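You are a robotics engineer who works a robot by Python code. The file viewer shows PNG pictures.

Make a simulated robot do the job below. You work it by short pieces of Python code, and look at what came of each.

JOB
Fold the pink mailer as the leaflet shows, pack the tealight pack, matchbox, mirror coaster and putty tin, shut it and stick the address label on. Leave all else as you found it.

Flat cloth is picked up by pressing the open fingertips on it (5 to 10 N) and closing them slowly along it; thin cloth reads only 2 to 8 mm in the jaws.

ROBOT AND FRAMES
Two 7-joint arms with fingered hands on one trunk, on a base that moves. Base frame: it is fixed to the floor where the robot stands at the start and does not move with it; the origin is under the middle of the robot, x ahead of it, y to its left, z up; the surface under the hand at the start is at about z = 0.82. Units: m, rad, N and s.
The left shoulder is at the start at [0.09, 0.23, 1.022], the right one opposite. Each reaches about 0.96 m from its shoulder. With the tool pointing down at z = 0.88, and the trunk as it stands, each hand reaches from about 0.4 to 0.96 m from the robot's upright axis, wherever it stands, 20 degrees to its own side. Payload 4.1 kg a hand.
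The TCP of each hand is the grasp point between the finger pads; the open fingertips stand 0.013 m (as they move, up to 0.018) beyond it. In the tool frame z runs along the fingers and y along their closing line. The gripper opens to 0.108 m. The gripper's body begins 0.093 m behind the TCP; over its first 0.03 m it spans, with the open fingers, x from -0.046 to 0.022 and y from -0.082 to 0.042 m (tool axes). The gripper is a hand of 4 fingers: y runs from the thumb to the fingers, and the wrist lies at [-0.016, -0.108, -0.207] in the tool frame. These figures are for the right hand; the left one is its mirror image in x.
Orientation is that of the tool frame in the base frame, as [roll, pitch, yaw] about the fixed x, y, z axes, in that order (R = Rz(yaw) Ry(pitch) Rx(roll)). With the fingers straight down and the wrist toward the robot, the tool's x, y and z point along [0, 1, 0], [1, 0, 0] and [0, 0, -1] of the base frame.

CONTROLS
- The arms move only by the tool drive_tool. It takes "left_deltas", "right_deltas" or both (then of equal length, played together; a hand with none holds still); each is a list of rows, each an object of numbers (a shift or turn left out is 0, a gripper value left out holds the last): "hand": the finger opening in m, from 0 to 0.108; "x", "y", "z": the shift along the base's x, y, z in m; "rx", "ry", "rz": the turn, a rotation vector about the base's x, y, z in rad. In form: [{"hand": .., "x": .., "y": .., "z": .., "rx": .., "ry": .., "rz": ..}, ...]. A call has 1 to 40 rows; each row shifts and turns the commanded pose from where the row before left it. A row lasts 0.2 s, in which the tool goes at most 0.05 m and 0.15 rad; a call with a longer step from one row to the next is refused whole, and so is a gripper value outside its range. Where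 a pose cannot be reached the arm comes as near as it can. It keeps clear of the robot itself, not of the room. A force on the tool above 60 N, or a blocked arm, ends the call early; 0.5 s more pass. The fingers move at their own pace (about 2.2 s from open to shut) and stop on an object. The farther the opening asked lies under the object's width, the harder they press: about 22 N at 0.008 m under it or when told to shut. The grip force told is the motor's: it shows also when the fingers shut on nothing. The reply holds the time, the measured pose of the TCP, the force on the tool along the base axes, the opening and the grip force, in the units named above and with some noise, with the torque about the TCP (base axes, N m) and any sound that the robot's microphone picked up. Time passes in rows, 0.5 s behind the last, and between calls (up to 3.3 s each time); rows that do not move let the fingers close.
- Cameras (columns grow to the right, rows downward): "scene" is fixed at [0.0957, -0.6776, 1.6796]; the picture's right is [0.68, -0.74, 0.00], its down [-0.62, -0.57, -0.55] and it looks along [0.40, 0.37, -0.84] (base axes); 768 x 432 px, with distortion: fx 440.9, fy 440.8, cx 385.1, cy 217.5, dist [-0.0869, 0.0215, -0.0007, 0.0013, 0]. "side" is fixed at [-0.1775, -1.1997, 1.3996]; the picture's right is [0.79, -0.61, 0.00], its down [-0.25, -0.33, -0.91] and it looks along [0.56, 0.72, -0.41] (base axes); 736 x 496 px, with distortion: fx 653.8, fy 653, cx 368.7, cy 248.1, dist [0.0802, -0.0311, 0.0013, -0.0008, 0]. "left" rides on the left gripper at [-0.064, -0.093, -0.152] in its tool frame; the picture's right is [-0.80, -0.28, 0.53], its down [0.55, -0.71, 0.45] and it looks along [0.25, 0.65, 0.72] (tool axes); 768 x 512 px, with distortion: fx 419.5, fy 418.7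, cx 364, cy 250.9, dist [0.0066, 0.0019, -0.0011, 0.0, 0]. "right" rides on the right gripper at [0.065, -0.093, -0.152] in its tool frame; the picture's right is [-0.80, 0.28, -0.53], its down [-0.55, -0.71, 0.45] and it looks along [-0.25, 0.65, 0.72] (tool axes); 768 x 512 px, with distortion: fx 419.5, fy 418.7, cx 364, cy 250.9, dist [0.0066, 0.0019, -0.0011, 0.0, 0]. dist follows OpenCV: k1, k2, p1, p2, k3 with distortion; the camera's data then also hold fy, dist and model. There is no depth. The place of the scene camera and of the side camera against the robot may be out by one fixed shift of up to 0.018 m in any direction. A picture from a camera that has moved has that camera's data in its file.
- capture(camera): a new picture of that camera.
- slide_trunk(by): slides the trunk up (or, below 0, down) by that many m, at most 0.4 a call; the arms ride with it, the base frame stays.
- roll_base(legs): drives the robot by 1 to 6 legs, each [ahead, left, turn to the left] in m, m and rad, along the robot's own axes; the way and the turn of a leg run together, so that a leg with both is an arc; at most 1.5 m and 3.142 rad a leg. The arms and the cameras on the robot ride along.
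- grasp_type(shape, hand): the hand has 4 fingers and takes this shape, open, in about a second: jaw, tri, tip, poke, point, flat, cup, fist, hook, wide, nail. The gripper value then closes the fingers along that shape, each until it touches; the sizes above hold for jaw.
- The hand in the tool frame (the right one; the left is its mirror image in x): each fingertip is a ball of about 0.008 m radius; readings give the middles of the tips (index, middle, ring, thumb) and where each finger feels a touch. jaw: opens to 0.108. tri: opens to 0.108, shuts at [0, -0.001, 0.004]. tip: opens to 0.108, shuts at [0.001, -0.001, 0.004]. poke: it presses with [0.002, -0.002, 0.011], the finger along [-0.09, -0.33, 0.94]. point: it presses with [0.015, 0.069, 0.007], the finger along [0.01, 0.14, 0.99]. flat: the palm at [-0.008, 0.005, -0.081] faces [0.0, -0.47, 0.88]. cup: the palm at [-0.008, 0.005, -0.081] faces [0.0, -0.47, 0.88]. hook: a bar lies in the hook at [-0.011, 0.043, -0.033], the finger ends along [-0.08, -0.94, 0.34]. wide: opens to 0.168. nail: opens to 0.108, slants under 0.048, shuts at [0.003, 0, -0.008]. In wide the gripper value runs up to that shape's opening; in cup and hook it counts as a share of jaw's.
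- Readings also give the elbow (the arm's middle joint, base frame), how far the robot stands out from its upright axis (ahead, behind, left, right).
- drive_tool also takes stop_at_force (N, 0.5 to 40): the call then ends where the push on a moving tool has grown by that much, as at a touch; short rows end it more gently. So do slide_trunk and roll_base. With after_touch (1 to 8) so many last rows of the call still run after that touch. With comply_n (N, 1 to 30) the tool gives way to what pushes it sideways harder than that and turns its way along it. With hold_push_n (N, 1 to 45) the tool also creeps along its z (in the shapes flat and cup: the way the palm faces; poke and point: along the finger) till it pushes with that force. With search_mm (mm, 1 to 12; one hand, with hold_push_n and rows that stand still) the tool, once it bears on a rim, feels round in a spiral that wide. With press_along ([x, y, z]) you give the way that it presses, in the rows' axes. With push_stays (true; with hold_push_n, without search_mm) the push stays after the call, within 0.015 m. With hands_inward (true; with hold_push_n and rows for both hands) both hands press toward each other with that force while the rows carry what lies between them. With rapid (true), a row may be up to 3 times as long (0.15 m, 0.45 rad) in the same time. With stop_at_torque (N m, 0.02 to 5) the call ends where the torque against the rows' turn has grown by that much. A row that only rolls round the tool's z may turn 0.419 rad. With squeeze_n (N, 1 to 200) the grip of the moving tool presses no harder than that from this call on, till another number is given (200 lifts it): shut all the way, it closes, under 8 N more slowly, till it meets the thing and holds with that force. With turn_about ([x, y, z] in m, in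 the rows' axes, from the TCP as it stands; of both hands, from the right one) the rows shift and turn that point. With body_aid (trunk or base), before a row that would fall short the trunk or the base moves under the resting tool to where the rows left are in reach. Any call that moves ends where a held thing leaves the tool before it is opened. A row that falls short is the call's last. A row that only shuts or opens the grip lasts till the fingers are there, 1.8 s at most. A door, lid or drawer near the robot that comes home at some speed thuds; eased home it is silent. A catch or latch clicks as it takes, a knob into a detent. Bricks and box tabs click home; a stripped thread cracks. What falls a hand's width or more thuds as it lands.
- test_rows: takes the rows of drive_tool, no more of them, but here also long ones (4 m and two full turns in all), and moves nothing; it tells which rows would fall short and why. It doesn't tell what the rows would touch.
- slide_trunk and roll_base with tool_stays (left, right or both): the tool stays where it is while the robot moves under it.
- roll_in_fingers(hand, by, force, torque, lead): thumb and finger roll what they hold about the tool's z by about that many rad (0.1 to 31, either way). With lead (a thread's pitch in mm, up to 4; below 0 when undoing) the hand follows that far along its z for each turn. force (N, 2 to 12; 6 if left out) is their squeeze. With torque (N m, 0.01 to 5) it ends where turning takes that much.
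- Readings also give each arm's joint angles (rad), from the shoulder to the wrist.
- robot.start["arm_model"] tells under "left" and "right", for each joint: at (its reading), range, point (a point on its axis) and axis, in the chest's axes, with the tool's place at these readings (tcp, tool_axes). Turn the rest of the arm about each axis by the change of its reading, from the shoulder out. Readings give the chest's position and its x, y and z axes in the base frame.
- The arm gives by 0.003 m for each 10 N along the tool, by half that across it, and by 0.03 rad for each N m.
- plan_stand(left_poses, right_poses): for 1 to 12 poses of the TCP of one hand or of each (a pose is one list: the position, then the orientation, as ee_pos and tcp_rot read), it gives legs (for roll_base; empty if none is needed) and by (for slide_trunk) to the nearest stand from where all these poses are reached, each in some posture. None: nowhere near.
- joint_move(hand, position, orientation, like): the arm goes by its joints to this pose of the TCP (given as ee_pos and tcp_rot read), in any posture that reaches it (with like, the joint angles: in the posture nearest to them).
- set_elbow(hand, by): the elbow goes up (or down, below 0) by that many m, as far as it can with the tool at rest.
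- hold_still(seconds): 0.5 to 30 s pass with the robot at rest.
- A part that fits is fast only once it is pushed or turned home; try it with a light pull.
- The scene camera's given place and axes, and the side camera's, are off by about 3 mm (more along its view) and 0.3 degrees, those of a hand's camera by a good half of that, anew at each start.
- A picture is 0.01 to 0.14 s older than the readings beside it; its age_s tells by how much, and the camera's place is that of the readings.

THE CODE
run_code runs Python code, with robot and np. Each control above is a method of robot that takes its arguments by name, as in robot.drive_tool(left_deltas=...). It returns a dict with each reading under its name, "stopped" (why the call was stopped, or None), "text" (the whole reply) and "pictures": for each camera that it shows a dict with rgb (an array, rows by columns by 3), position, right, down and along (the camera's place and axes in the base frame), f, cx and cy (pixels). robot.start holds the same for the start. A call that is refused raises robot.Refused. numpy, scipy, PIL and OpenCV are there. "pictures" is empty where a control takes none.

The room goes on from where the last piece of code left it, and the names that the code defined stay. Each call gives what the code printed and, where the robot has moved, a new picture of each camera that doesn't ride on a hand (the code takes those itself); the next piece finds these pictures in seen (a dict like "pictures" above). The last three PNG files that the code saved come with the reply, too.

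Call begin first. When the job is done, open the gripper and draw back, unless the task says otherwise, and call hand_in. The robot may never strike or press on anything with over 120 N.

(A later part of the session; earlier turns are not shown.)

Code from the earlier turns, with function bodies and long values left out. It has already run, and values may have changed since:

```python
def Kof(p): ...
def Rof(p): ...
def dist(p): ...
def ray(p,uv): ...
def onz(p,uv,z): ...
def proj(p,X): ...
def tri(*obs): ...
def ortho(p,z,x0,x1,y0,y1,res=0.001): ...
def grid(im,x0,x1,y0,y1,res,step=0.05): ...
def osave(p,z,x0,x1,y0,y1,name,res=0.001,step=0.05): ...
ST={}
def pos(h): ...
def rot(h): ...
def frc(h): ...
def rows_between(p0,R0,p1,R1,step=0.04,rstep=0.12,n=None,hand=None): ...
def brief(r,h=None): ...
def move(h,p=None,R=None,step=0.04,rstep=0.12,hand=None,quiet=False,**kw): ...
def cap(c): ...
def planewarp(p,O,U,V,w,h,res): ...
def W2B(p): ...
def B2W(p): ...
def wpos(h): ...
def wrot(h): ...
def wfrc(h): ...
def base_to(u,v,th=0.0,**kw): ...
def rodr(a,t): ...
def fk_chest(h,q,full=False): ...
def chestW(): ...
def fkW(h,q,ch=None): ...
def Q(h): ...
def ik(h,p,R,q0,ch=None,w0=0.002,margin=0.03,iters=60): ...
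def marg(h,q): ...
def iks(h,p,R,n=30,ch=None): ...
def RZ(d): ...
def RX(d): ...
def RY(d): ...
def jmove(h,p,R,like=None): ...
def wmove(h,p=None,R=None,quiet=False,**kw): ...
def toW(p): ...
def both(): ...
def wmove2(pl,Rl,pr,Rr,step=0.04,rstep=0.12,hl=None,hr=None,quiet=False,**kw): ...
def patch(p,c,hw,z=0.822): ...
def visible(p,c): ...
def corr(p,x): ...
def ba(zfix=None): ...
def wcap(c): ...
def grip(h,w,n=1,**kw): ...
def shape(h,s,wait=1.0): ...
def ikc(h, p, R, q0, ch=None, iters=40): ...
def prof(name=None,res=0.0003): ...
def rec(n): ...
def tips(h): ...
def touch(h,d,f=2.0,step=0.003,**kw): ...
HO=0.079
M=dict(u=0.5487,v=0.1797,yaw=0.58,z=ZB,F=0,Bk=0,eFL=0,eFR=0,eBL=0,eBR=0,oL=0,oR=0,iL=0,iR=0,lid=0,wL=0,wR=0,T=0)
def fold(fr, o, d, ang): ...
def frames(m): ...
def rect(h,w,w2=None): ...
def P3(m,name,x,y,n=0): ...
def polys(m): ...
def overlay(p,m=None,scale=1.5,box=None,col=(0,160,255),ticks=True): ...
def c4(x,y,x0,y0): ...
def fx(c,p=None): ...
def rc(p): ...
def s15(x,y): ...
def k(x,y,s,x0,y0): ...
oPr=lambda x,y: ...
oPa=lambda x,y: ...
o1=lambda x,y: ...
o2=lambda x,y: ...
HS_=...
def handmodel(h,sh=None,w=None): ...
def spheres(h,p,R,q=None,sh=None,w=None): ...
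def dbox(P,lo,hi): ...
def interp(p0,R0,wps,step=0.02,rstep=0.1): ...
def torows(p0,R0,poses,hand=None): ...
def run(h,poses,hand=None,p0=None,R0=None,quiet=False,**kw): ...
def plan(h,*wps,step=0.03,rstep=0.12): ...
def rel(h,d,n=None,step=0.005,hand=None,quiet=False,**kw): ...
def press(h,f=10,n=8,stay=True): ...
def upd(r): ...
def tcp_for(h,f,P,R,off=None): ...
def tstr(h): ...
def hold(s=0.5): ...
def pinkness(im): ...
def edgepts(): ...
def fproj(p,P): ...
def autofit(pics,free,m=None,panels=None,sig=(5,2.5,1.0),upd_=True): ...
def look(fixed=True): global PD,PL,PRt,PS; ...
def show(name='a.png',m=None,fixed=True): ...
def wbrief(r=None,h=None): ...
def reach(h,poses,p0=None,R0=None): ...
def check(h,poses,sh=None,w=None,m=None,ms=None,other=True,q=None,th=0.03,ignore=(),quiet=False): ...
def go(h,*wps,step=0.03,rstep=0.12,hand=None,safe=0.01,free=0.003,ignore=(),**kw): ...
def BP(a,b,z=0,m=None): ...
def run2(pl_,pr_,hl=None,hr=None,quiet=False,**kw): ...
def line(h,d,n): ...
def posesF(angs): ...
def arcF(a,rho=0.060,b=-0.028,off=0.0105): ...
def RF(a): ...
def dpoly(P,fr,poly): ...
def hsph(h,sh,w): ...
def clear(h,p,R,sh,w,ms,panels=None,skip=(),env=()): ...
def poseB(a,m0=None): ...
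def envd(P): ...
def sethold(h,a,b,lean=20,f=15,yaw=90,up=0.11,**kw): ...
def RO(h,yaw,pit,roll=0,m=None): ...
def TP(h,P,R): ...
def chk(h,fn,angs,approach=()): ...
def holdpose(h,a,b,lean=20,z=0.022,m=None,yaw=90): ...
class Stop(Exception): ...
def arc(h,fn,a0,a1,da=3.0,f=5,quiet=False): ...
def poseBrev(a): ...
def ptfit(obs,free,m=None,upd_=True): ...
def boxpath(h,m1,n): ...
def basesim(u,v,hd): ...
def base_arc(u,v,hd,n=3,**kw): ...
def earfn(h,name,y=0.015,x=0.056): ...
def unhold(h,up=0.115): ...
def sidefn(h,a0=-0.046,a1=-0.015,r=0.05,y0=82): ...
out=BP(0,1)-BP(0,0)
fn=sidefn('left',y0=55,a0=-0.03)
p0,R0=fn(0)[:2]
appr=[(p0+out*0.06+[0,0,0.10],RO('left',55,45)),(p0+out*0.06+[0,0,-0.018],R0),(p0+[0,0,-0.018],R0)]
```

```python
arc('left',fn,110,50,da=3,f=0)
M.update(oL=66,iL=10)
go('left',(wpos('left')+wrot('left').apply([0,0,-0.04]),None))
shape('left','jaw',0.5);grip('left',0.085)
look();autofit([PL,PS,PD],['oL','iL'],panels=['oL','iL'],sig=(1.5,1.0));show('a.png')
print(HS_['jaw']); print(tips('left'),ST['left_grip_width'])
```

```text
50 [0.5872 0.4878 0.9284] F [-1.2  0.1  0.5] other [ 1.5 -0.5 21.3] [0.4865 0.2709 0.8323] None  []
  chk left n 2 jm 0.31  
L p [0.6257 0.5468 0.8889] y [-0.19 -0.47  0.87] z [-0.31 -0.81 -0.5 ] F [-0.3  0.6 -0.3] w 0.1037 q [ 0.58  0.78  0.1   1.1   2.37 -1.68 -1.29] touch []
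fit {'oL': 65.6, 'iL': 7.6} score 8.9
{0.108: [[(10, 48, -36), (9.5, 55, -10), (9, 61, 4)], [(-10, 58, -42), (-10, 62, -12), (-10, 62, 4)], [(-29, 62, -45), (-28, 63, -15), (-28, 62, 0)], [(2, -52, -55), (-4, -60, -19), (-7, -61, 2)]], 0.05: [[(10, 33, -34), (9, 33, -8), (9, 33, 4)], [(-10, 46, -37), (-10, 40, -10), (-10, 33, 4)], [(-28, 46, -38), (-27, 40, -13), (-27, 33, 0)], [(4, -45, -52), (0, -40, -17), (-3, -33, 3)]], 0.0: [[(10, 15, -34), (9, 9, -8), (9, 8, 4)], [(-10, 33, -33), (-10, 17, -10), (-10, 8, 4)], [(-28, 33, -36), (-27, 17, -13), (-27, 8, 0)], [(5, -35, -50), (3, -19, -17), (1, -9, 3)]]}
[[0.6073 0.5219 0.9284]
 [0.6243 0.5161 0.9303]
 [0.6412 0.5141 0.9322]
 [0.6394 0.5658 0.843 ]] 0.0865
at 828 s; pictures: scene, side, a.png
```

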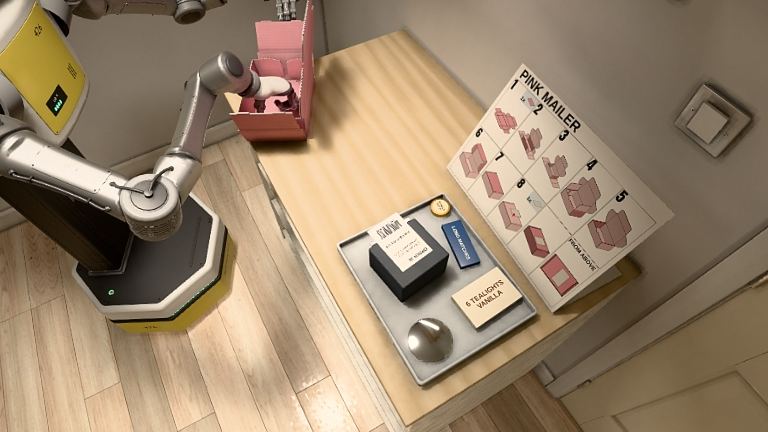

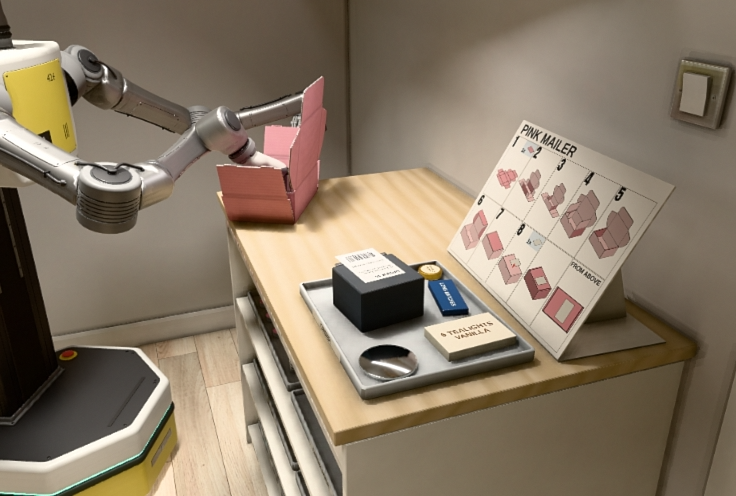

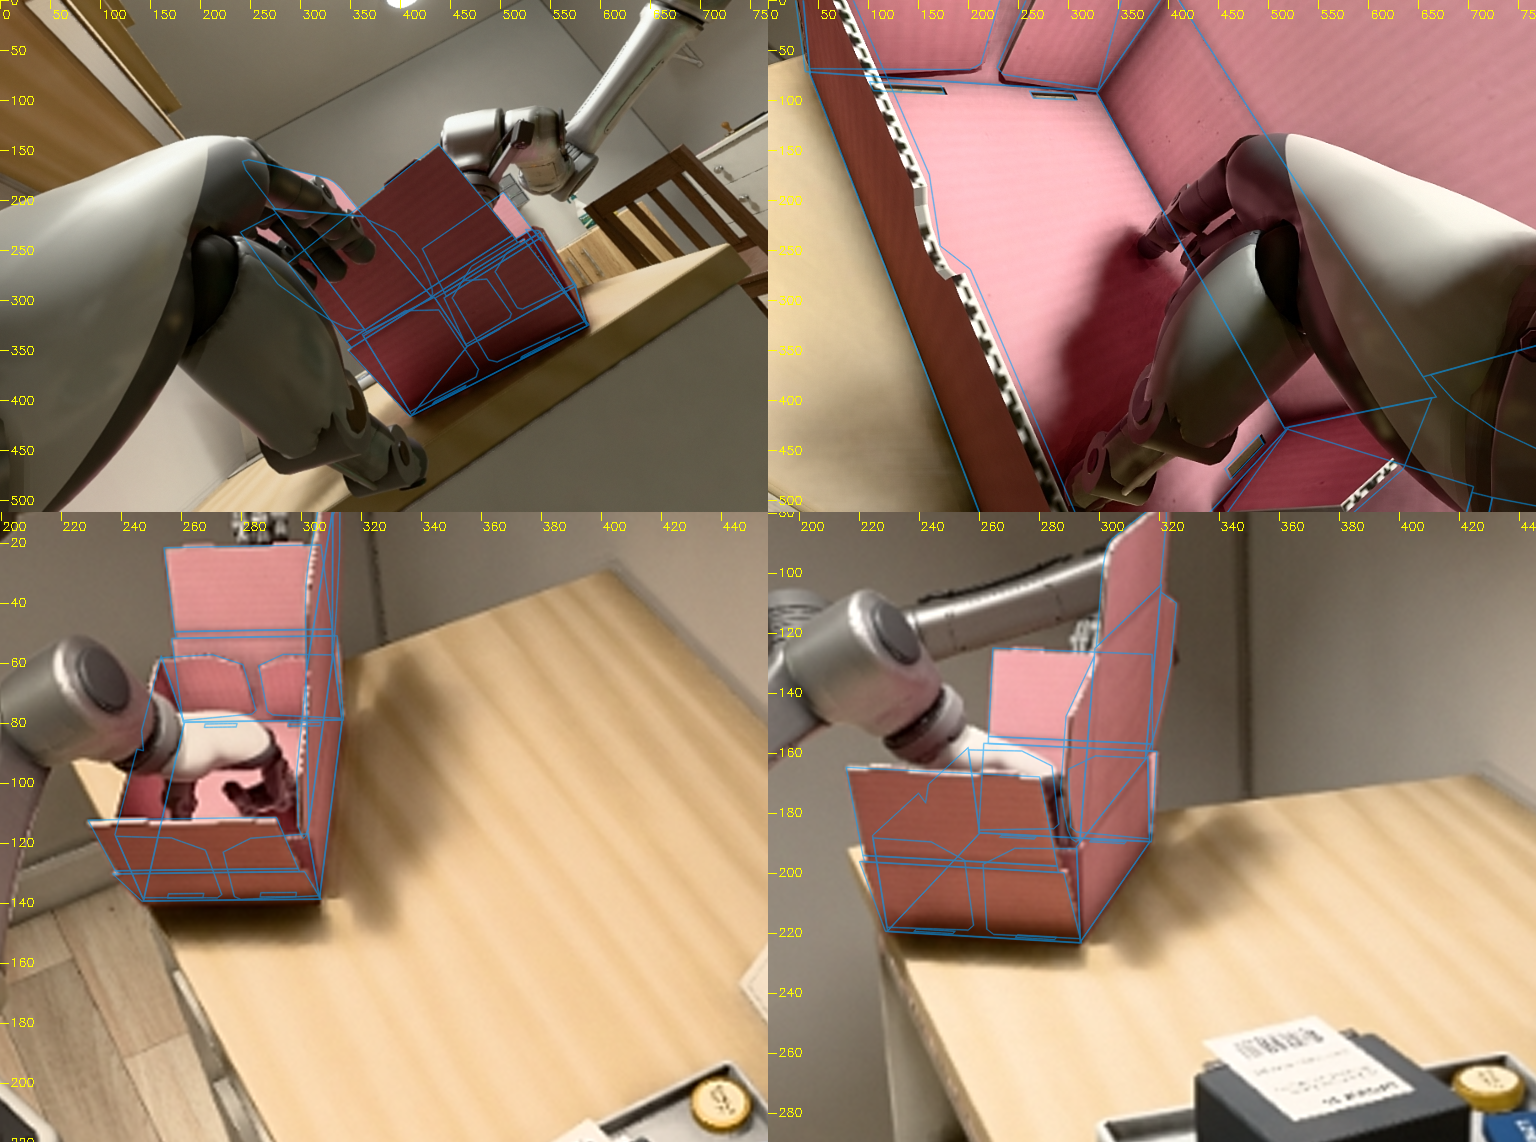

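```python
def jawpts(h,w):
    s=1 if h=='right' else -1
    f=np.array([-0.010*s,w/2+0.008,0.004]);t=np.array([np.interp(w,[0,0.05,0.108],[0.001,-0.003,-0.007])*s,-(w/2+0.008),0.003])
    return f,t
def toB(P,m=None):
    m=m or M;y=np.radians(m['yaw']);d=np.array(P)-[m['u'],m['v'],m['z']]
    return np.array([d[...,0]*np.cos(y)+d[...,1]*np.sin(y),-d[...,0]*np.sin(y)+d[...,1]*np.cos(y),d[...,2]]).T
def rollpath(h,r=0.052,rt=0.040,a=-0.004,w0=0.084,pmax=52,yaw=90):
    n='R' if h=='right' else 'L';sg=-1 if h=='right' else 1;m0=dict(M);out=[]
    def pts(o,i):
        m=dict(m0);m['o'+n]=o;m['i'+n]=i;aa=a*(1 if abs(toB(P3(m,'i'+n,r,0.01))[0]-0.01)<1e-3 else -1)
        off=np.interp(i,[0,90,150],[0.0118,0.0112,0.0095])
        return m,P3(m,'i'+n,r,aa,-off),P3(m,'o'+n,HO-rt,aa,-np.interp(i,[0,90,150],[0.0125,0.0118,0.0100]))
    def geo(i):
        m,Pf,Pt=pts(90,i);d=toB(Pf)-toB(Pt);return m,Pf,Pt,np.hypot(d[1],d[2])-0.016,np.degrees(np.arctan2(d[2],-sg*d[1]))
    # phase 1: fingers only
    for o,i in [(o,np.interp(o,[60,90],[8,16])) for o in np.arange(m0['o'+n]-6,90,3)]+[(90,i) for i in np.arange(16,76,4)]:
        m,Pf,Pt=pts(o,i);pit=min(pmax,geo(i)[4]);R=RO(h,yaw,pit);f,t=jawpts(h,w0)
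        out.append((Pf-R.apply(f),R,w0,dict(m,**{'o'+n:max(o,m0['o'+n])})))
    # phase 2: pinch
    I=np.arange(76,180.1,0.25);G=[geo(i) for i in I];Wd=np.array([g[3] for g in G]);w=w0
    for i0 in (76,80,84,88,92):
        m,Pf,Pt,wi,pit=geo(i0);w=w-0.0035 if w-0.0035>=wi else w
        R=RO(h,yaw,min(pit,pmax));f,t=jawpts(h,w);out.append((Pf-R.apply(f),R,w,m))
    while w-0.0035>Wd[-1]:
        w-=0.0035;j=int(np.argmin(abs(Wd-w)))
        if I[j]<=out[-1][3]['i'+n]: continue
        m,Pf,Pt,wi,pit=G[j];R=RO(h,yaw,pit);f,t=jawpts(h,w);out.append((Pf-R.apply(f),R,w,m))
    return out
RP=rollpath('left')
q=Q('left');Po=spheres('right',wpos('right'),wrot('right'),Q('right'))
for k,(p,R,w,m) in enumerate(RP):
    q,e=ik('left',p,R,q,margin=0.0)
    P,rr,N=spheres('left',p,R,q,'jaw',w);do=((np.linalg.norm(P[:,None]-Po[0][None],axis=2)-Po[1][None]).min(1)-rr).min()
    c1=clear('left',p,R,'jaw',w,[m],panels=['iL','sL']);c2=clear('left',p,R,'jaw',w,[m],panels=['oL']);c3=clear('left',p,R,'jaw',w,[m],panels=['base','F','Bk','lid','wL'],env=['table'])
    print(k,'o%.0f i%.0f w%.4f'%(m['oL'],m['iL'],w),'pit%.0f'%np.degrees(np.arccos(-R.as_matrix()[2,2])),toB(p).round(3),'e%.3f jm%.2f oth%.3f'%(e,marg('left',q),do),*['%d%s/%s'%(round(c[0]*1e3),c[1],c[2]) for c in(c1,c2,c3)])
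```

```text
0 o66 i8 w0.0840 pit52 [-0.014  0.224  0.08 ] e0.000 jm0.33 oth0.180 15iL/midTIP 52oL/idxTIP 68wL/ringTIP
1 o66 i9 w0.0840 pit52 [-0.014  0.218  0.084] e0.000 jm0.35 oth0.174 8iL/midTIP 51oL/idxTIP 66wL/ringTIP
2 o66 i10 w0.0840 pit52 [-0.014  0.21   0.088] e0.000 jm0.36 oth0.167 1iL/midTIP 51oL/idxTIP 64wL/ringTIP
3 o69 i10 w0.0840 pit52 [-0.014  0.203  0.091] e0.000 jm0.38 oth0.161 1iL/midTIP 51oL/idxTIP 63wL/ringTIP
4 o72 i11 w0.0840 pit52 [-0.014  0.196  0.094] e0.000 jm0.40 oth0.154 1iL/midTIP 51oL/idxTIP 63wL/ringTIP
5 o75 i12 w0.0840 pit52 [-0.014  0.188  0.097] e0.000 jm0.42 oth0.147 1iL/midTIP 51oL/idxTIP 64wL/ringTIP
6 o78 i13 w0.0840 pit52 [-0.014  0.18   0.098] e0.000 jm0.44 oth0.140 1iL/midTIP 51oL/idxTIP 63table/thumbTIP
7 o81 i14 w0.0840 pit52 [-0.014  0.172  0.1  ] e0.000 jm0.46 oth0.132 1iL/midTIP 51oL/idxTIP 61table/thumbTIP
8 o84 i14 w0.0840 pit52 [-0.014  0.164  0.101] e0.000 jm0.48 oth0.125 1iL/midTIP 51oL/idxTIP 59table/thumbTIP
9 o87 i15 w0.0840 pit52 [-0.014  0.156  0.101] e0.000 jm0.50 oth0.118 1iL/midTIP 51oL/idxTIP 58table/thumbTIP
10 o90 i16 w0.0840 pit52 [-0.014  0.148  0.101] e0.000 jm0.51 oth0.110 1iL/midTIP 48oL/thumbTIP 56table/thumbTIP
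11 o90 i16 w0.0840 pit52 [-0.014  0.147  0.101] e0.000 jm0.51 oth0.109 1iL/midTIP 48oL/thumbTIP 56table/thumbTIP
12 o90 i20 w0.0840 pit52 [-0.014  0.143  0.101] e0.000 jm0.52 oth0.105 1iL/midTIP 44oL/thumbTIP 56table/thumbTIP
13 o90 i24 w0.0840 pit52 [-0.014  0.139  0.1  ] e0.000 jm0.53 oth0.102 1iL/midTIP 40oL/thumbTIP 55table/thumbTIP
14 o90 i28 w0.0840 pit52 [-0.014  0.135  0.099] e0.000 jm0.54 oth0.098 1iL/midTIP 36oL/thumbTIP 54table/thumbTIP
15 o90 i32 w0.0840 pit52 [-0.014  0.132  0.098] e0.000 jm0.54 oth0.094 1iL/midTIP 32oL/thumbTIP 53table/thumbTIP
16 o90 i36 w0.0840 pit52 [-0.014  0.128  0.097] e0.000 jm0.55 oth0.090 1iL/midTIP 29oL/thumbTIP 51table/thumbTIP
17 o90 i40 w0.0840 pit52 [-0.014  0.124  0.095] e0.000 jm0.56 oth0.086 1iL/idxTIP 25oL/thumbTIP 50table/thumbTIP
18 o90 i44 w0.0840 pit52 [-0.014  0.121  0.093] e0.000 jm0.56 oth0.082 1iL/idxTIP 22oL/thumbTIP 48table/thumbTIP
19 o90 i48 w0.0840 pit52 [-0.014  0.118  0.091] e0.000 jm0.57 oth0.078 1iL/idxTIP 18oL/thumbTIP 45table/thumbTIP
20 o90 i52 w0.0840 pit52 [-0.014  0.114  0.089] e0.000 jm0.57 oth0.075 1iL/idxTIP 15oL/thumbTIP 43table/thumbTIP
21 o90 i56 w0.0840 pit52 [-0.014  0.112  0.086] e0.000 jm0.58 oth0.071 1iL/idxTIP 12oL/thumbTIP 40table/thumbTIP
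22 o90 i60 w0.0840 pit52 [-0.014  0.109  0.083] e0.000 jm0.58 oth0.068 1iL/idxTIP 9oL/thumbTIP 38table/thumbTIP
23 o90 i64 w0.0840 pit52 [-0.014  0.106  0.08 ] e0.000 jm0.59 oth0.065 1iL/idxTIP 7oL/thumbTIP 35table/thumbTIP
24 o90 i68 w0.0840 pit52 [-0.014  0.104  0.077] e0.000 jm0.59 oth0.062 0iL/idxTIP 5oL/thumbTIP 32table/thumbTIP
25 o90 i72 w0.0840 pit49 [-0.014  0.103  0.075] e0.000 jm0.60 oth0.059 0iL/idxTIP 6oL/thumbTIP 31table/thumbTIP
26 o90 i76 w0.0805 pit47 [-0.014  0.101  0.075] e0.000 jm0.60 oth0.057 0iL/idxTIP 4oL/thumbTIP 33base/thumbTIP
27 o90 i80 w0.0770 pit45 [-0.014  0.1    0.074] e0.000 jm0.61 oth0.055 0iL/idxTIP 3oL/thumbTIP 34base/thumbTIP
28 o90 i84 w0.0770 pit43 [-0.014  0.099  0.072] e0.000 jm0.61 oth0.053 0iL/idxTIP 4oL/thumbTIP 33base/thumbTIP
29 o90 i88 w0.0735 pit40 [-0.014  0.098  0.071] e0.000 jm0.62 oth0.052 0iL/idxTIP 2oL/thumbTIP 34base/thumbTIP
30 o90 i92 w0.0735 pit38 [-0.014  0.098  0.068] e0.000 jm0.62 oth0.051 0iL/idxTIP 4oL/thumbTIP 33base/thumbTIP
31 o90 i94 w0.0700 pit37 [-0.014  0.097  0.068] e0.000 jm0.62 oth0.050 0iL/idxTIP 2oL/thumbTIP 34base/thumbTIP
32 o90 i101 w0.0665 pit33 [-0.014  0.096  0.065] e0.000 jm0.63 oth0.049 0iL/idxTIP 1oL/thumbTIP 34base/thumbTIP
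33 o90 i108 w0.0630 pit29 [-0.014  0.096  0.062] e0.000 jm0.63 oth0.048 0iL/idxTIP 1oL/thumbTIP 34base/thumbTIP
34 o90 i114 w0.0595 pit25 [-0.014  0.096  0.059] e0.000 jm0.62 oth0.049 0iL/idxTIP 1oL/thumbTIP 34base/thumbTIP
35 o90 i119 w0.0560 pit22 [-0.014  0.096  0.056] e0.000 jm0.62 oth0.049 0iL/idxTIP 1oL/thumbTIP 34base/thumbTIP
36 o90 i124 w0.0525 pit19 [-0.014  0.097  0.054] e0.000 jm0.61 oth0.049 0iL/idxTIP 0oL/thumbTIP 34base/thumbTIP
37 o90 i130 w0.0490 pit15 [-0.014  0.098  0.051] e0.000 jm0.60 oth0.049 -1iL/midTIP 0oL/thumbTIP 33base/thumbTIP
38 o90 i135 w0.0455 pit12 [-0.014  0.098  0.049] e0.000 jm0.58 oth0.049 -1iL/idxTIP 0oL/thumbTIP 33base/thumbTIP
39 o90 i140 w0.0420 pit9 [-0.014  0.099  0.047] e0.000 jm0.57 oth0.048 -1iL/midTIP 0oL/thumbTIP 33base/thumbTIP
40 o90 i144 w0.0385 pit6 [-0.014  0.101  0.046] e0.000 jm0.55 oth0.048 -1iL/idxTIP 0oL/thumbTIP 33base/thumbTIP
41 o90 i149 w0.0350 pit2 [-0.014  0.102  0.044] e0.000 jm0.53 oth0.047 -1iL/idxTIP 0oL/thumbTIP 33base/idxTIP
42 o90 i154 w0.0315 pit1 [-0.014  0.103  0.042] e0.000 jm0.51 oth0.047 -1iL/midTIP 0oL/thumbTIP 30base/idxTIP
43 o90 i159 w0.0280 pit5 [-0.014  0.105  0.041] e0.000 jm0.49 oth0.047 -1iL/midTIP 0oL/thumbTIP 27base/idxTIP
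44 o90 i164 w0.0245 pit9 [-0.014  0.107  0.04 ] e0.000 jm0.46 oth0.047 -1iL/idxTIP 0oL/thumbTIP 25base/idxTIP
45 o90 i168 w0.0210 pit13 [-0.014  0.108  0.039] e0.000 jm0.43 oth0.044 -1iL/midTIP 0oL/thumbTIP 23base/idxTIP
46 o90 i173 w0.0175 pit18 [-0.014  0.11   0.038] e0.000 jm0.39 oth0.039 -1iL/midTIP 0oL/thumb1 21base/idxTIP
47 o90 i178 w0.0140 pit22 [-0.014  0.112  0.037] e0.000 jm0.35 oth0.034 -1iL/idxTIP -3oL/thumb1 20base/idxTIP
at 828 s; pictures: none, as the robot has not moved
```

```python
RP=rollpath('left',r=0.05,rt=0.05,w0=0.086,pmax=50)
for k in range(24,len(RP)):
    p,R,w,m=RP[k];c2=clear('left',p,R,'jaw',w,[m],panels=['oL']);c3=clear('left',p,R,'jaw',w,[m],panels=['base','F','Bk','lid','wL'],env=['table'])
    print(k,'i%.0f w%.4f'%(m['iL'],w),'pit%.0f'%np.degrees(np.arccos(-R.as_matrix()[2,2])),toB(p).round(3),*['%d%s/%s'%(round(c[0]*1e3),c[1],c[2]) for c in(c2,c3)])
def rollrun(h,RP,k0,k1,f=7,rep=1,**kw):
    ps=[RP[k][:2] for k in range(k0,k1+1) for _ in range(rep)];ws=[RP[k][2] for k in range(k0,k1+1) for _ in range(rep)]
    r=run(h,ps,hand=ws,quiet=True,**({'stop_at_force':f} if f else {}),**kw);t=r['text'];hold(0.6);o='left' if h=='right' else 'right'
    print(k1,'w',ST[h+'_grip_width'],'gf',ST.get(h+'_grip_force'),toB(tips(h)).round(4).tolist(),'F',wfrc(h).round(1),'other',wfrc(o).round(1),wpos(o),[x is not None for x in (ST[h+'_touch'] or [])],(r['stopped'] or '')[:60],[l for l in t.split('\n') if 'short' in l or 'sound' in l.lower() or 'click' in l.lower()])
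    if r['stopped']: raise Stop(r['stopped'])
    return r
print(reach('left',plan('left',RP[0][:2])+[x[:2] for x in RP[1:30]]))
go('left',RP[0][:2],hand=0.086)
rollrun('left',RP,1,24)
M.update(oL=90,iL=68);look();autofit([PL,PS,PD],['oL','iL'],panels=['oL','iL'],sig=(1.5,1.0));show('a.png')
```

```text
24 i68 w0.0860 pit50 [-0.014  0.107  0.077] 10oL/thumbTIP 32table/thumbTIP
25 i72 w0.0860 pit50 [-0.014  0.105  0.074] 8oL/thumbTIP 28table/thumbTIP
26 i76 w0.0860 pit50 [-0.014  0.103  0.07 ] 6oL/thumbTIP 25table/thumbTIP
27 i80 w0.0825 pit50 [-0.014  0.101  0.069] 3oL/thumbTIP 25table/thumbTIP
28 i84 w0.0825 pit48 [-0.014  0.101  0.066] 4oL/thumbTIP 23table/thumbTIP
29 i88 w0.0790 pit46 [-0.014  0.099  0.065] 3oL/thumbTIP 25base/thumbTIP
30 i92 w0.0790 pit44 [-0.014  0.099  0.063] 4oL/thumbTIP 23table/thumbTIP
31 i93 w0.0755 pit43 [-0.014  0.098  0.063] 2oL/thumbTIP 25base/thumbTIP
32 i100 w0.0720 pit40 [-0.014  0.098  0.06 ] 2oL/thumbTIP 25base/thumbTIP
33 i105 w0.0685 pit37 [-0.014  0.097  0.058] 1oL/thumbTIP 24base/thumbTIP
34 i111 w0.0650 pit34 [-0.014  0.097  0.055] 1oL/thumbTIP 24base/thumbTIP
35 i116 w0.0615 pit32 [-0.014  0.097  0.053] 1oL/thumbTIP 24base/thumbTIP
36 i121 w0.0580 pit29 [-0.014  0.098  0.051] 1oL/thumbTIP 24base/thumbTIP
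37 i126 w0.0545 pit27 [-0.014  0.098  0.048] 1oL/thumbTIP 24base/thumbTIP
38 i130 w0.0510 pit25 [-0.014  0.099  0.047] 0oL/thumbTIP 24base/thumbTIP
39 i135 w0.0475 pit22 [-0.014  0.1    0.045] 0oL/thumbTIP 24base/thumbTIP
40 i139 w0.0440 pit20 [-0.014  0.101  0.043] 0oL/thumbTIP 24base/thumbTIP
41 i143 w0.0405 pit18 [-0.014  0.102  0.042] 0oL/thumbTIP 24base/thumbTIP
42 i148 w0.0370 pit16 [-0.014  0.103  0.04 ] 0oL/thumbTIP 24base/thumbTIP
43 i152 w0.0335 pit14 [-0.014  0.104  0.039] 0oL/thumbTIP 24base/thumbTIP
44 i156 w0.0300 pit12 [-0.014  0.105  0.038] 0oL/thumbTIP 24base/thumbTIP
45 i160 w0.0265 pit10 [-0.014  0.107  0.037] 0oL/thumbTIP 24base/thumbTIP
46 i164 w0.0230 pit8 [-0.014  0.108  0.036] 0oL/thumbTIP 24base/thumbTIP
47 i169 w0.0195 pit6 [-0.014  0.11   0.035] 0oL/thumbTIP 24base/thumbTIP
48 i173 w0.0160 pit4 [-0.014  0.111  0.034] 0oL/thumbTIP 23base/idxTIP
49 i177 w0.0125 pit2 [-0.014  0.113  0.033] 0oL/thumbTIP 22base/idxTIP
True
  chk left n 2 jm 0.33  iL:15(midTIP@1)
L p [0.5978 0.5026 0.9032] y [-0.31 -0.57  0.77] z [-0.37 -0.67 -0.64] F [0.1 0.3 0. ] w 0.0864 q [ 0.64  0.8  -0.02  1.26  2.31 -1.66 -1.19] touch []
24 w 0.0853 gf None [[-0.0243, 0.0716, 0.112], [-0.0052, 0.0708, 0.113], [0.0112, 0.0756, 0.1151], [-0.0095, 0.1371, 0.0349]] F [-0.1  0.8  1.9] other [ 1.1 -0.2 21.5] [0.4864 0.2709 0.8324] [False, True, False, False]  []
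fit {'oL': 91.9, 'iL': 65.8} score 5.5
at 838 s; pictures: scene, side, a.png
```

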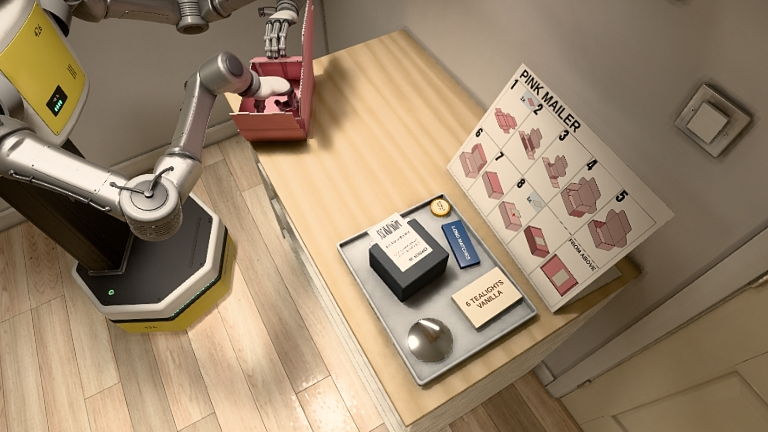

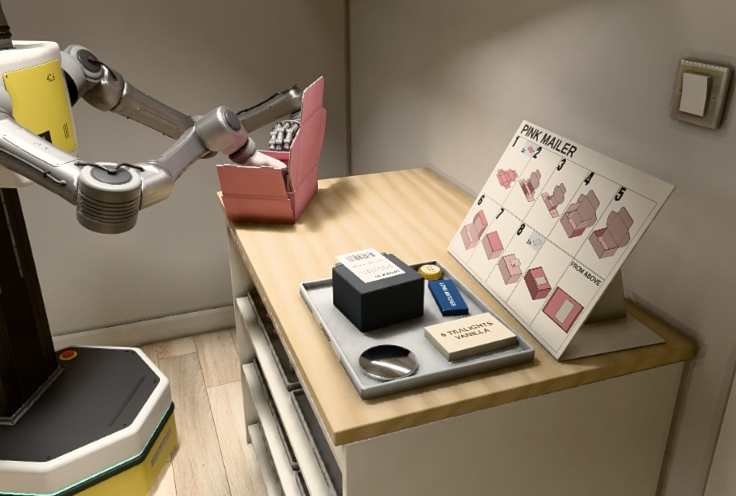

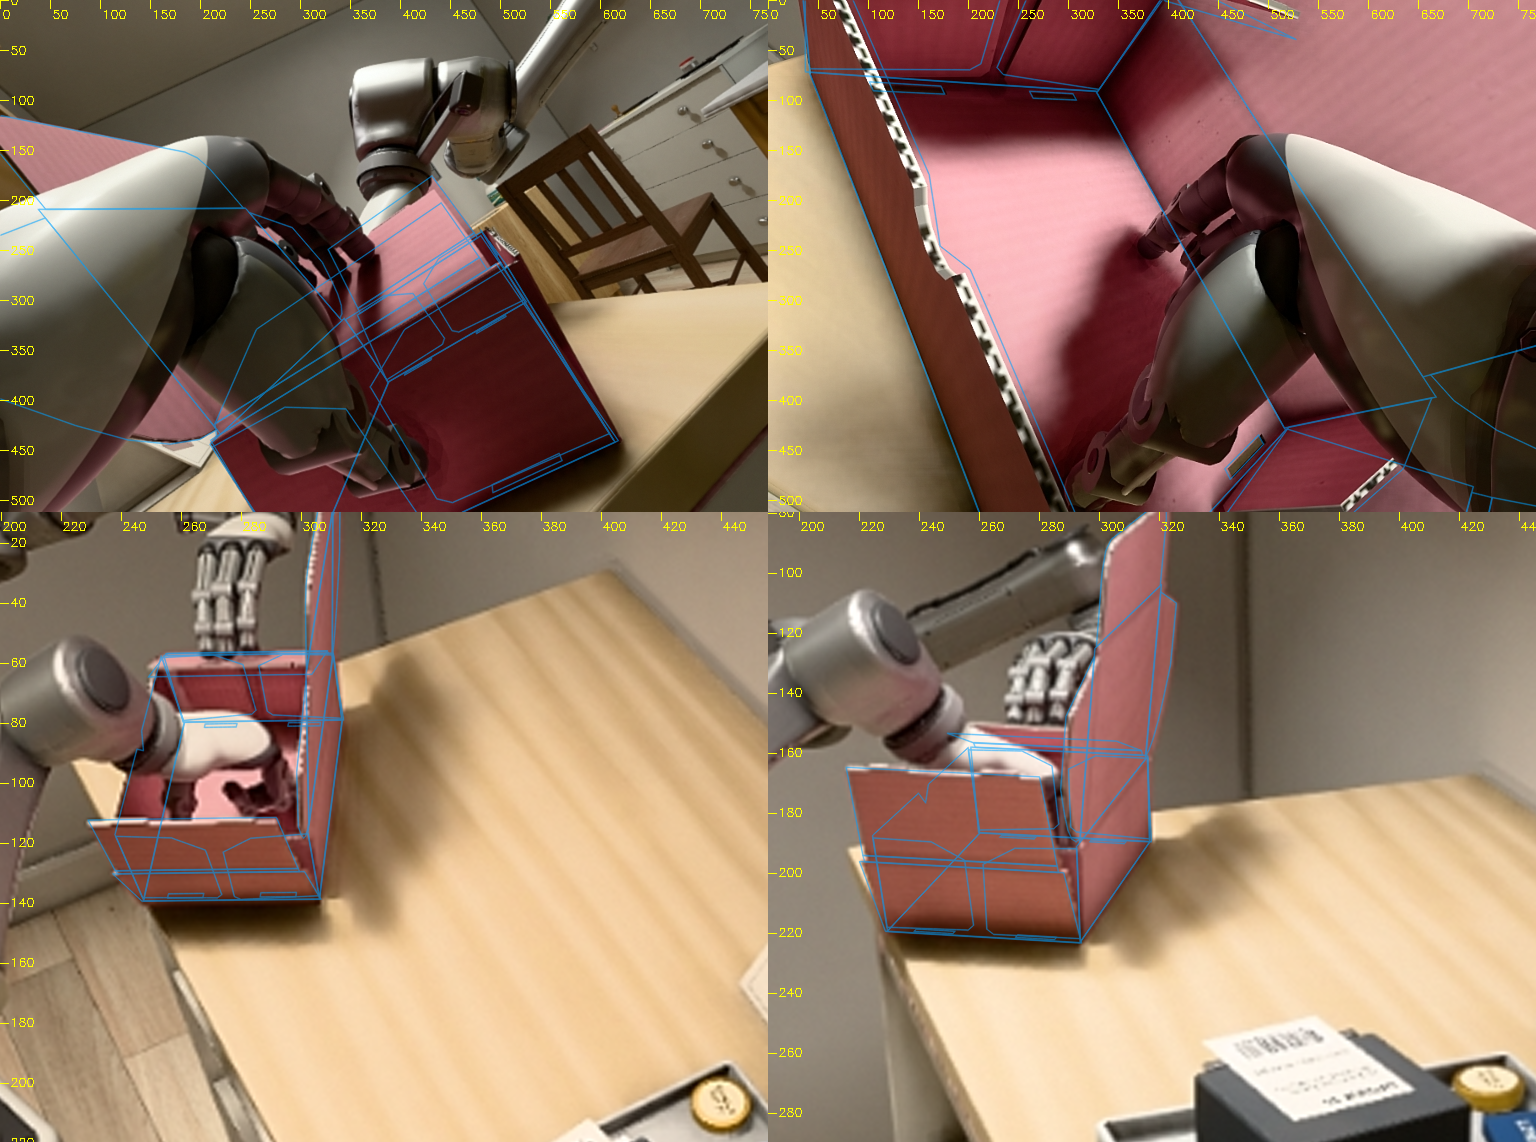

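```python
rollrun('left',RP,25,31,rep=2)
rollrun('left',RP,32,37,rep=2)
M.update(oL=90,iL=124);look();autofit([PL,PS,PD],['oL','iL'],panels=['oL','iL'],sig=(1.5,1.0),upd_=False);show('a.png');print([k for k in ST if k.startswith('left')])
```

```text
31 w 0.0774 gf None [[-0.0217, 0.0631, 0.0911], [-0.0034, 0.0616, 0.0918], [0.015, 0.065, 0.0947], [-0.0083, 0.1298, 0.03]] F [0.1 0.9 2.5] other [ 0.2 -0.5 20.3] [0.4864 0.2709 0.8324] [True, True, False, False]  []
37 w 0.0507 gf None [[-0.0236, 0.0672, 0.062], [-0.005, 0.0658, 0.061], [0.013, 0.0686, 0.0649], [-0.0121, 0.1277, 0.0326]] F [ 0.6 -0.2  0.9] other [ 0.5 -0.6 20.7] [0.4864 0.2709 0.8324] [True, True, False, True]  []
fit {'oL': 91.2, 'iL': 130.8} score 4.3
['left_ee_pos', 'left_tcp_rot', 'left_contact_force', 'left_wrist_torque', 'left_grip_width', 'left_finger_force', 'left_shape', 'left_fingertips', 'left_joint angles', 'left_elbow', "left joints allow a turn about the tool's z of", 'left_mean force', 'left_touch', 'left_still pressing with']
at 848 s; pictures: scene, side, a.png
```

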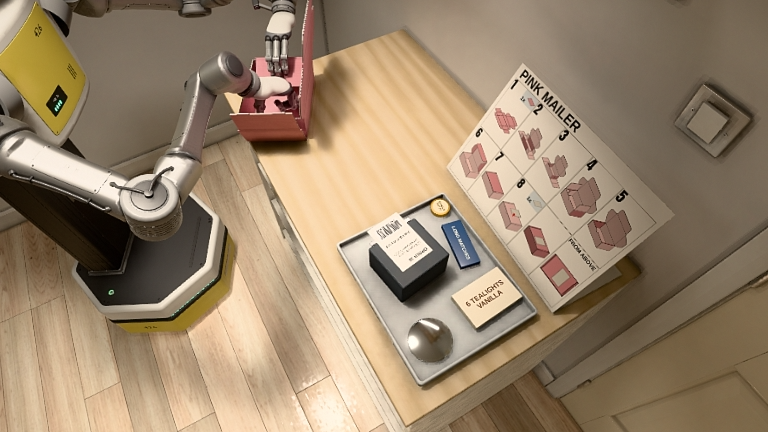

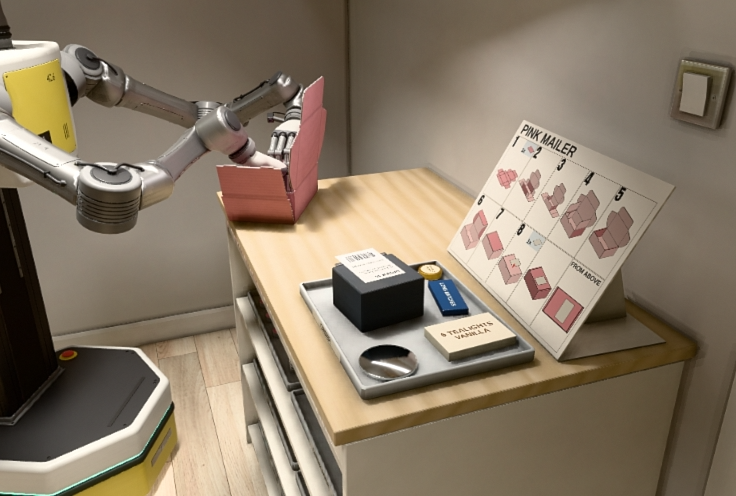

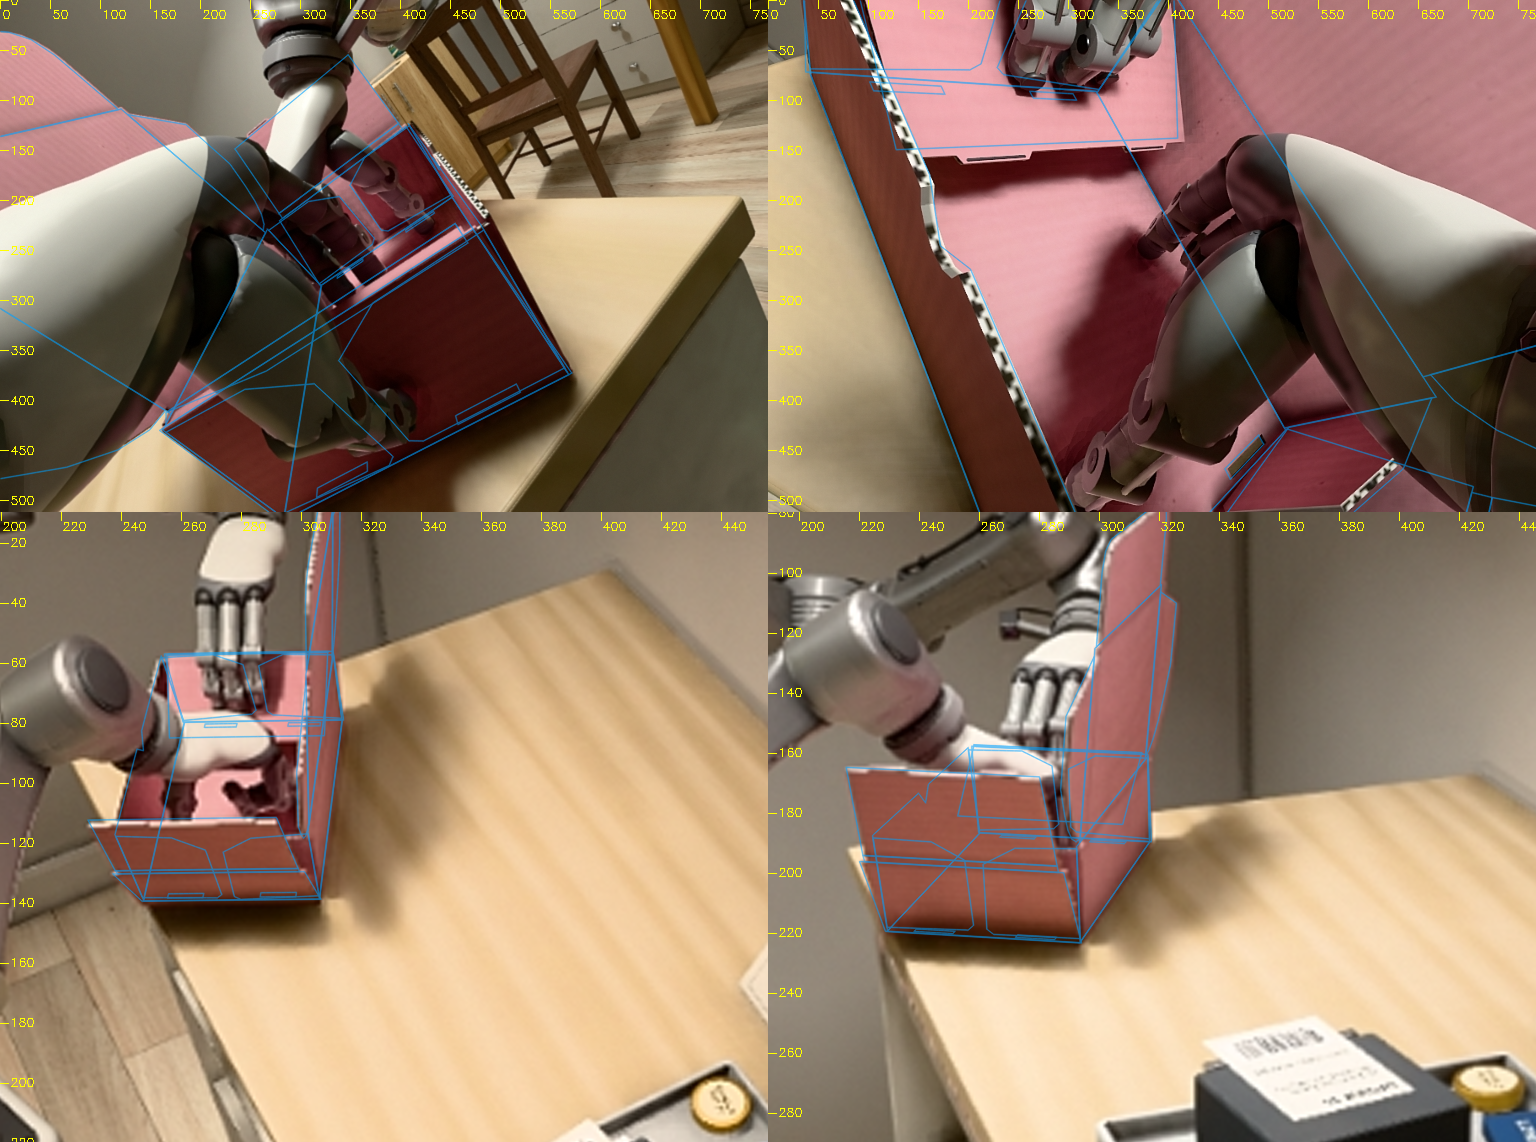

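```python
rollrun('left',RP,38,42,rep=2);print(ST['left_finger_force'])
rollrun('left',RP,43,46,rep=2);print(ST['left_finger_force'])
M.update(oL=90,iL=164);look();show('a.png')
```

```text
42 w 0.0367 gf None [[-0.0223, 0.0759, 0.0436], [-0.004, 0.0748, 0.0435], [0.0138, 0.0769, 0.0465], [-0.0121, 0.1261, 0.0299]] F [-0.3  0.1  2.7] other [ 1.5  0.2 20.4] [0.4862 0.2707 0.8324] [True, True, False, True]  []
0.5
46 w 0.0225 gf None [[-0.0233, 0.0887, 0.0344], [-0.0048, 0.0883, 0.0352], [0.0133, 0.085, 0.0383], [-0.0143, 0.1238, 0.0304]] F [ 1.6 -0.3  2.6] other [ 1.5  0.  21.8] [0.4862 0.2708 0.8324] [True, True, False, True]  []
2.5
at 857 s; pictures: scene, side, a.png
```

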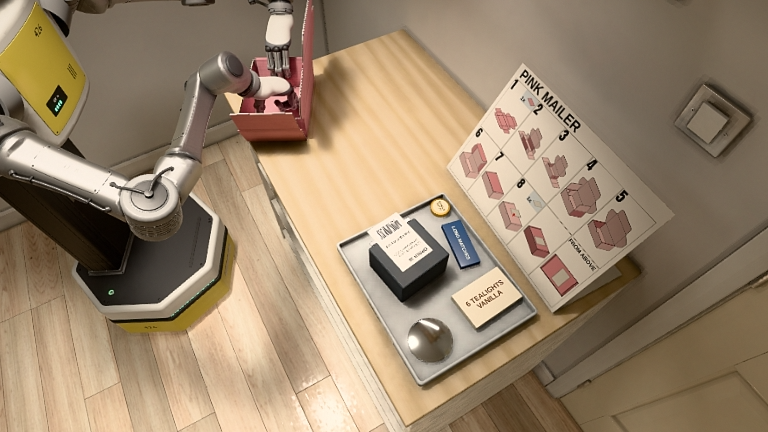

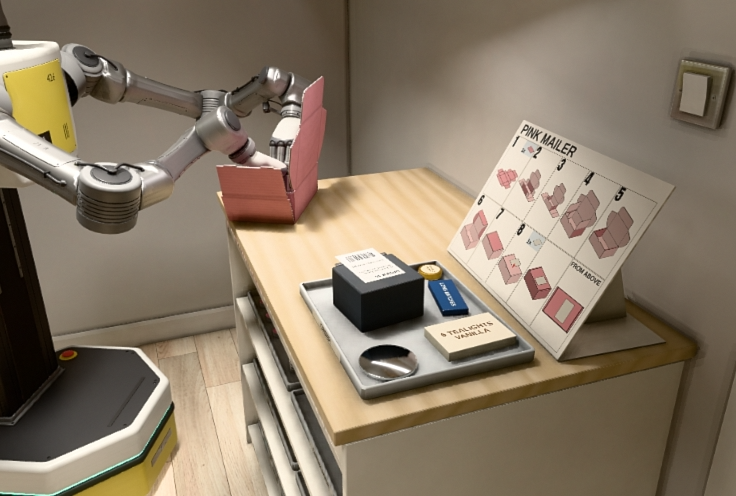

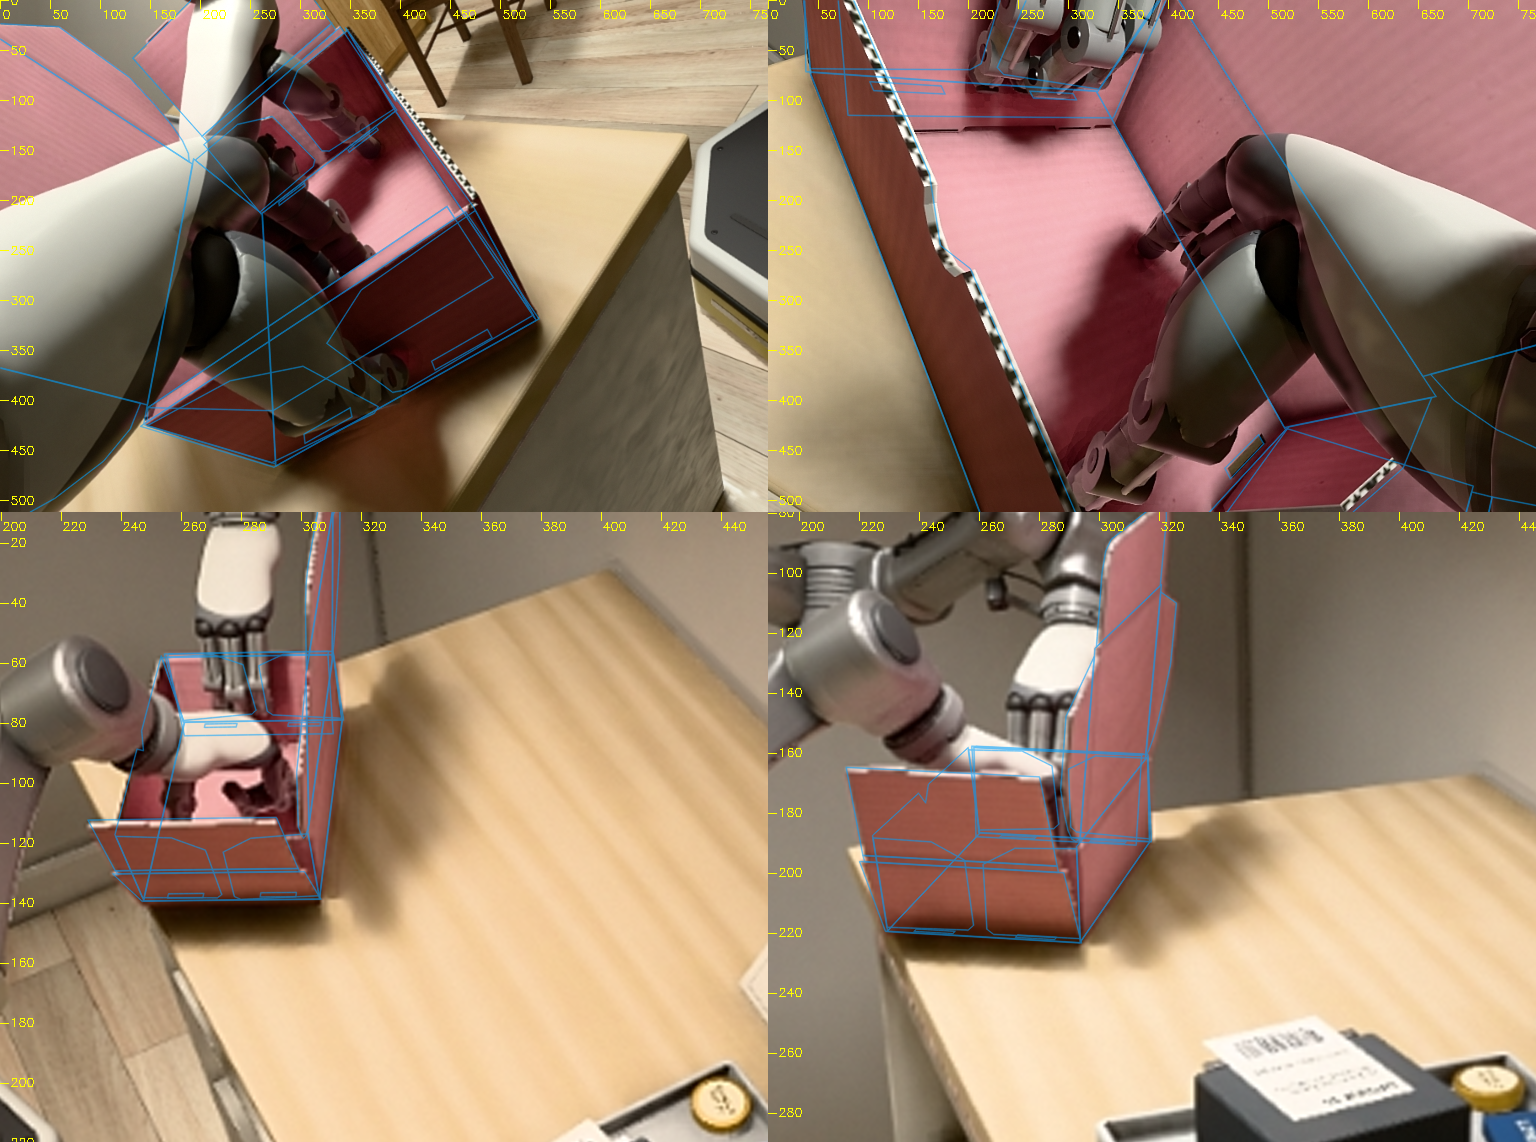

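```python
for k in(47,48,49):
    r=rollrun('left',RP,k,k,rep=3,f=10);print(ST['left_finger_force'],ST.get('sound'))
print(r['text'])
M.update(oL=90,iL=178);look();show('a.png')
```

```text
47 w 0.0203 gf None [[-0.0236, 0.0913, 0.0324], [-0.0052, 0.0912, 0.0337], [0.013, 0.092, 0.0368], [-0.0132, 0.1266, 0.0316]] F [-3.9 -3.   3.5] other [ 2.9  1.5 21.3] [0.4852 0.2722 0.8321] [True, True, True, True]  []
5.7 None
48 w 0.0219 gf None [[-0.0223, 0.0908, 0.033], [-0.003, 0.091, 0.0329], [0.013, 0.0928, 0.0366], [-0.014, 0.1249, 0.0316]] F [-3.1 -3.9  4.7] other [ 2.9  2.1 20.9] [0.4852 0.2723 0.8321] [True, True, True, True]  []
15.5 None
49 w 0.0206 gf None [[-0.0222, 0.0911, 0.0328], [-0.0029, 0.0911, 0.0326], [0.0131, 0.0927, 0.0363], [-0.0137, 0.1251, 0.0329]] F [-6.1 -9.9  6.5] other [ 3.3  3.2 20.9] [0.4849 0.2721 0.8322] [True, True, True, True]  []
22.1 None
time_s: 863.5
left_ee_pos: [0.6399, 0.2196, 0.8588]
left_tcp_rot: [3.113, 0.002, -0.818]
left_contact_force: [-8.3, -7.0, 7.0]
left_mean force: [-8.72, -6.86, 6.35]
left_wrist_torque: [-0.24, 0.2, -0.1]
left_grip_width: 0.0208
left_finger_force: 21.9
left_shape: jaw
left_fingertips: [[-0.0082, 0.0197, 0.0033], [0.0111, 0.0196, 0.0034], [0.0271, 0.0181, -0.0003], [0.0002, -0.0143, 0.0022]]
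left_touch: [[-0.0077, 0.0152, 0.0048], [0.0099, 0.0142, 0.0052], [0.0269, 0.0132, 0.0], [0.0002, -0.0091, 0.0025]]
left_joint angles: [0.859, 0.841, -0.532, 1.775, 1.693, -1.482, -0.716]
left_elbow: [0.6535, 0.6095, 0.9676]
right_ee_pos: [0.5447, 0.1112, 0.8322]
right_tcp_rot: [3.128, 0.001, 1.42]
right_contact_force: [2.8, 1.7, 21.1]
right_mean force: [3.88, 2.2, 20.61]
right_still pressing with: 20
right_wrist_torque: [0.06, 0.25, -0.03]
right_grip_width: 0.0973
right_finger_force: 0.1
right_shape: tip
right_fingertips: [[0.0, 0.0574, 0.0038], [-0.0093, -0.0044, -0.0513], [-0.0271, -0.0075, -0.0599], [-0.0072, -0.0603, 0.0011]]
right_touch: [[0.0036, 0.0618, 0.0094], -, -, [-0.0056, -0.0682, 0.0072]]
right_joint angles: [1.122, 0.6, -1.173, 1.958, 0.728, -1.253, 0.97]
right_elbow: [0.1357, -0.0447, 0.9889]
left joints allow a turn about the tool's z of: [2.618, -3.142]
trunk travel left (down, up): [-0.603, 0.337]
robot x, y, heading: [0.0678, 0.5089, -0.757]
stands out: [0.691, 0.289, 0.556, 0.426]
chest position: [0.0701, 0.51, 1.096]
chest axes: [[0.7266, -0.687, -0.0018], [0.687, 0.7266, 0.0005], [0.0009, -0.0016, 1.0]]
at 865 s; pictures: scene, side, a.png
```

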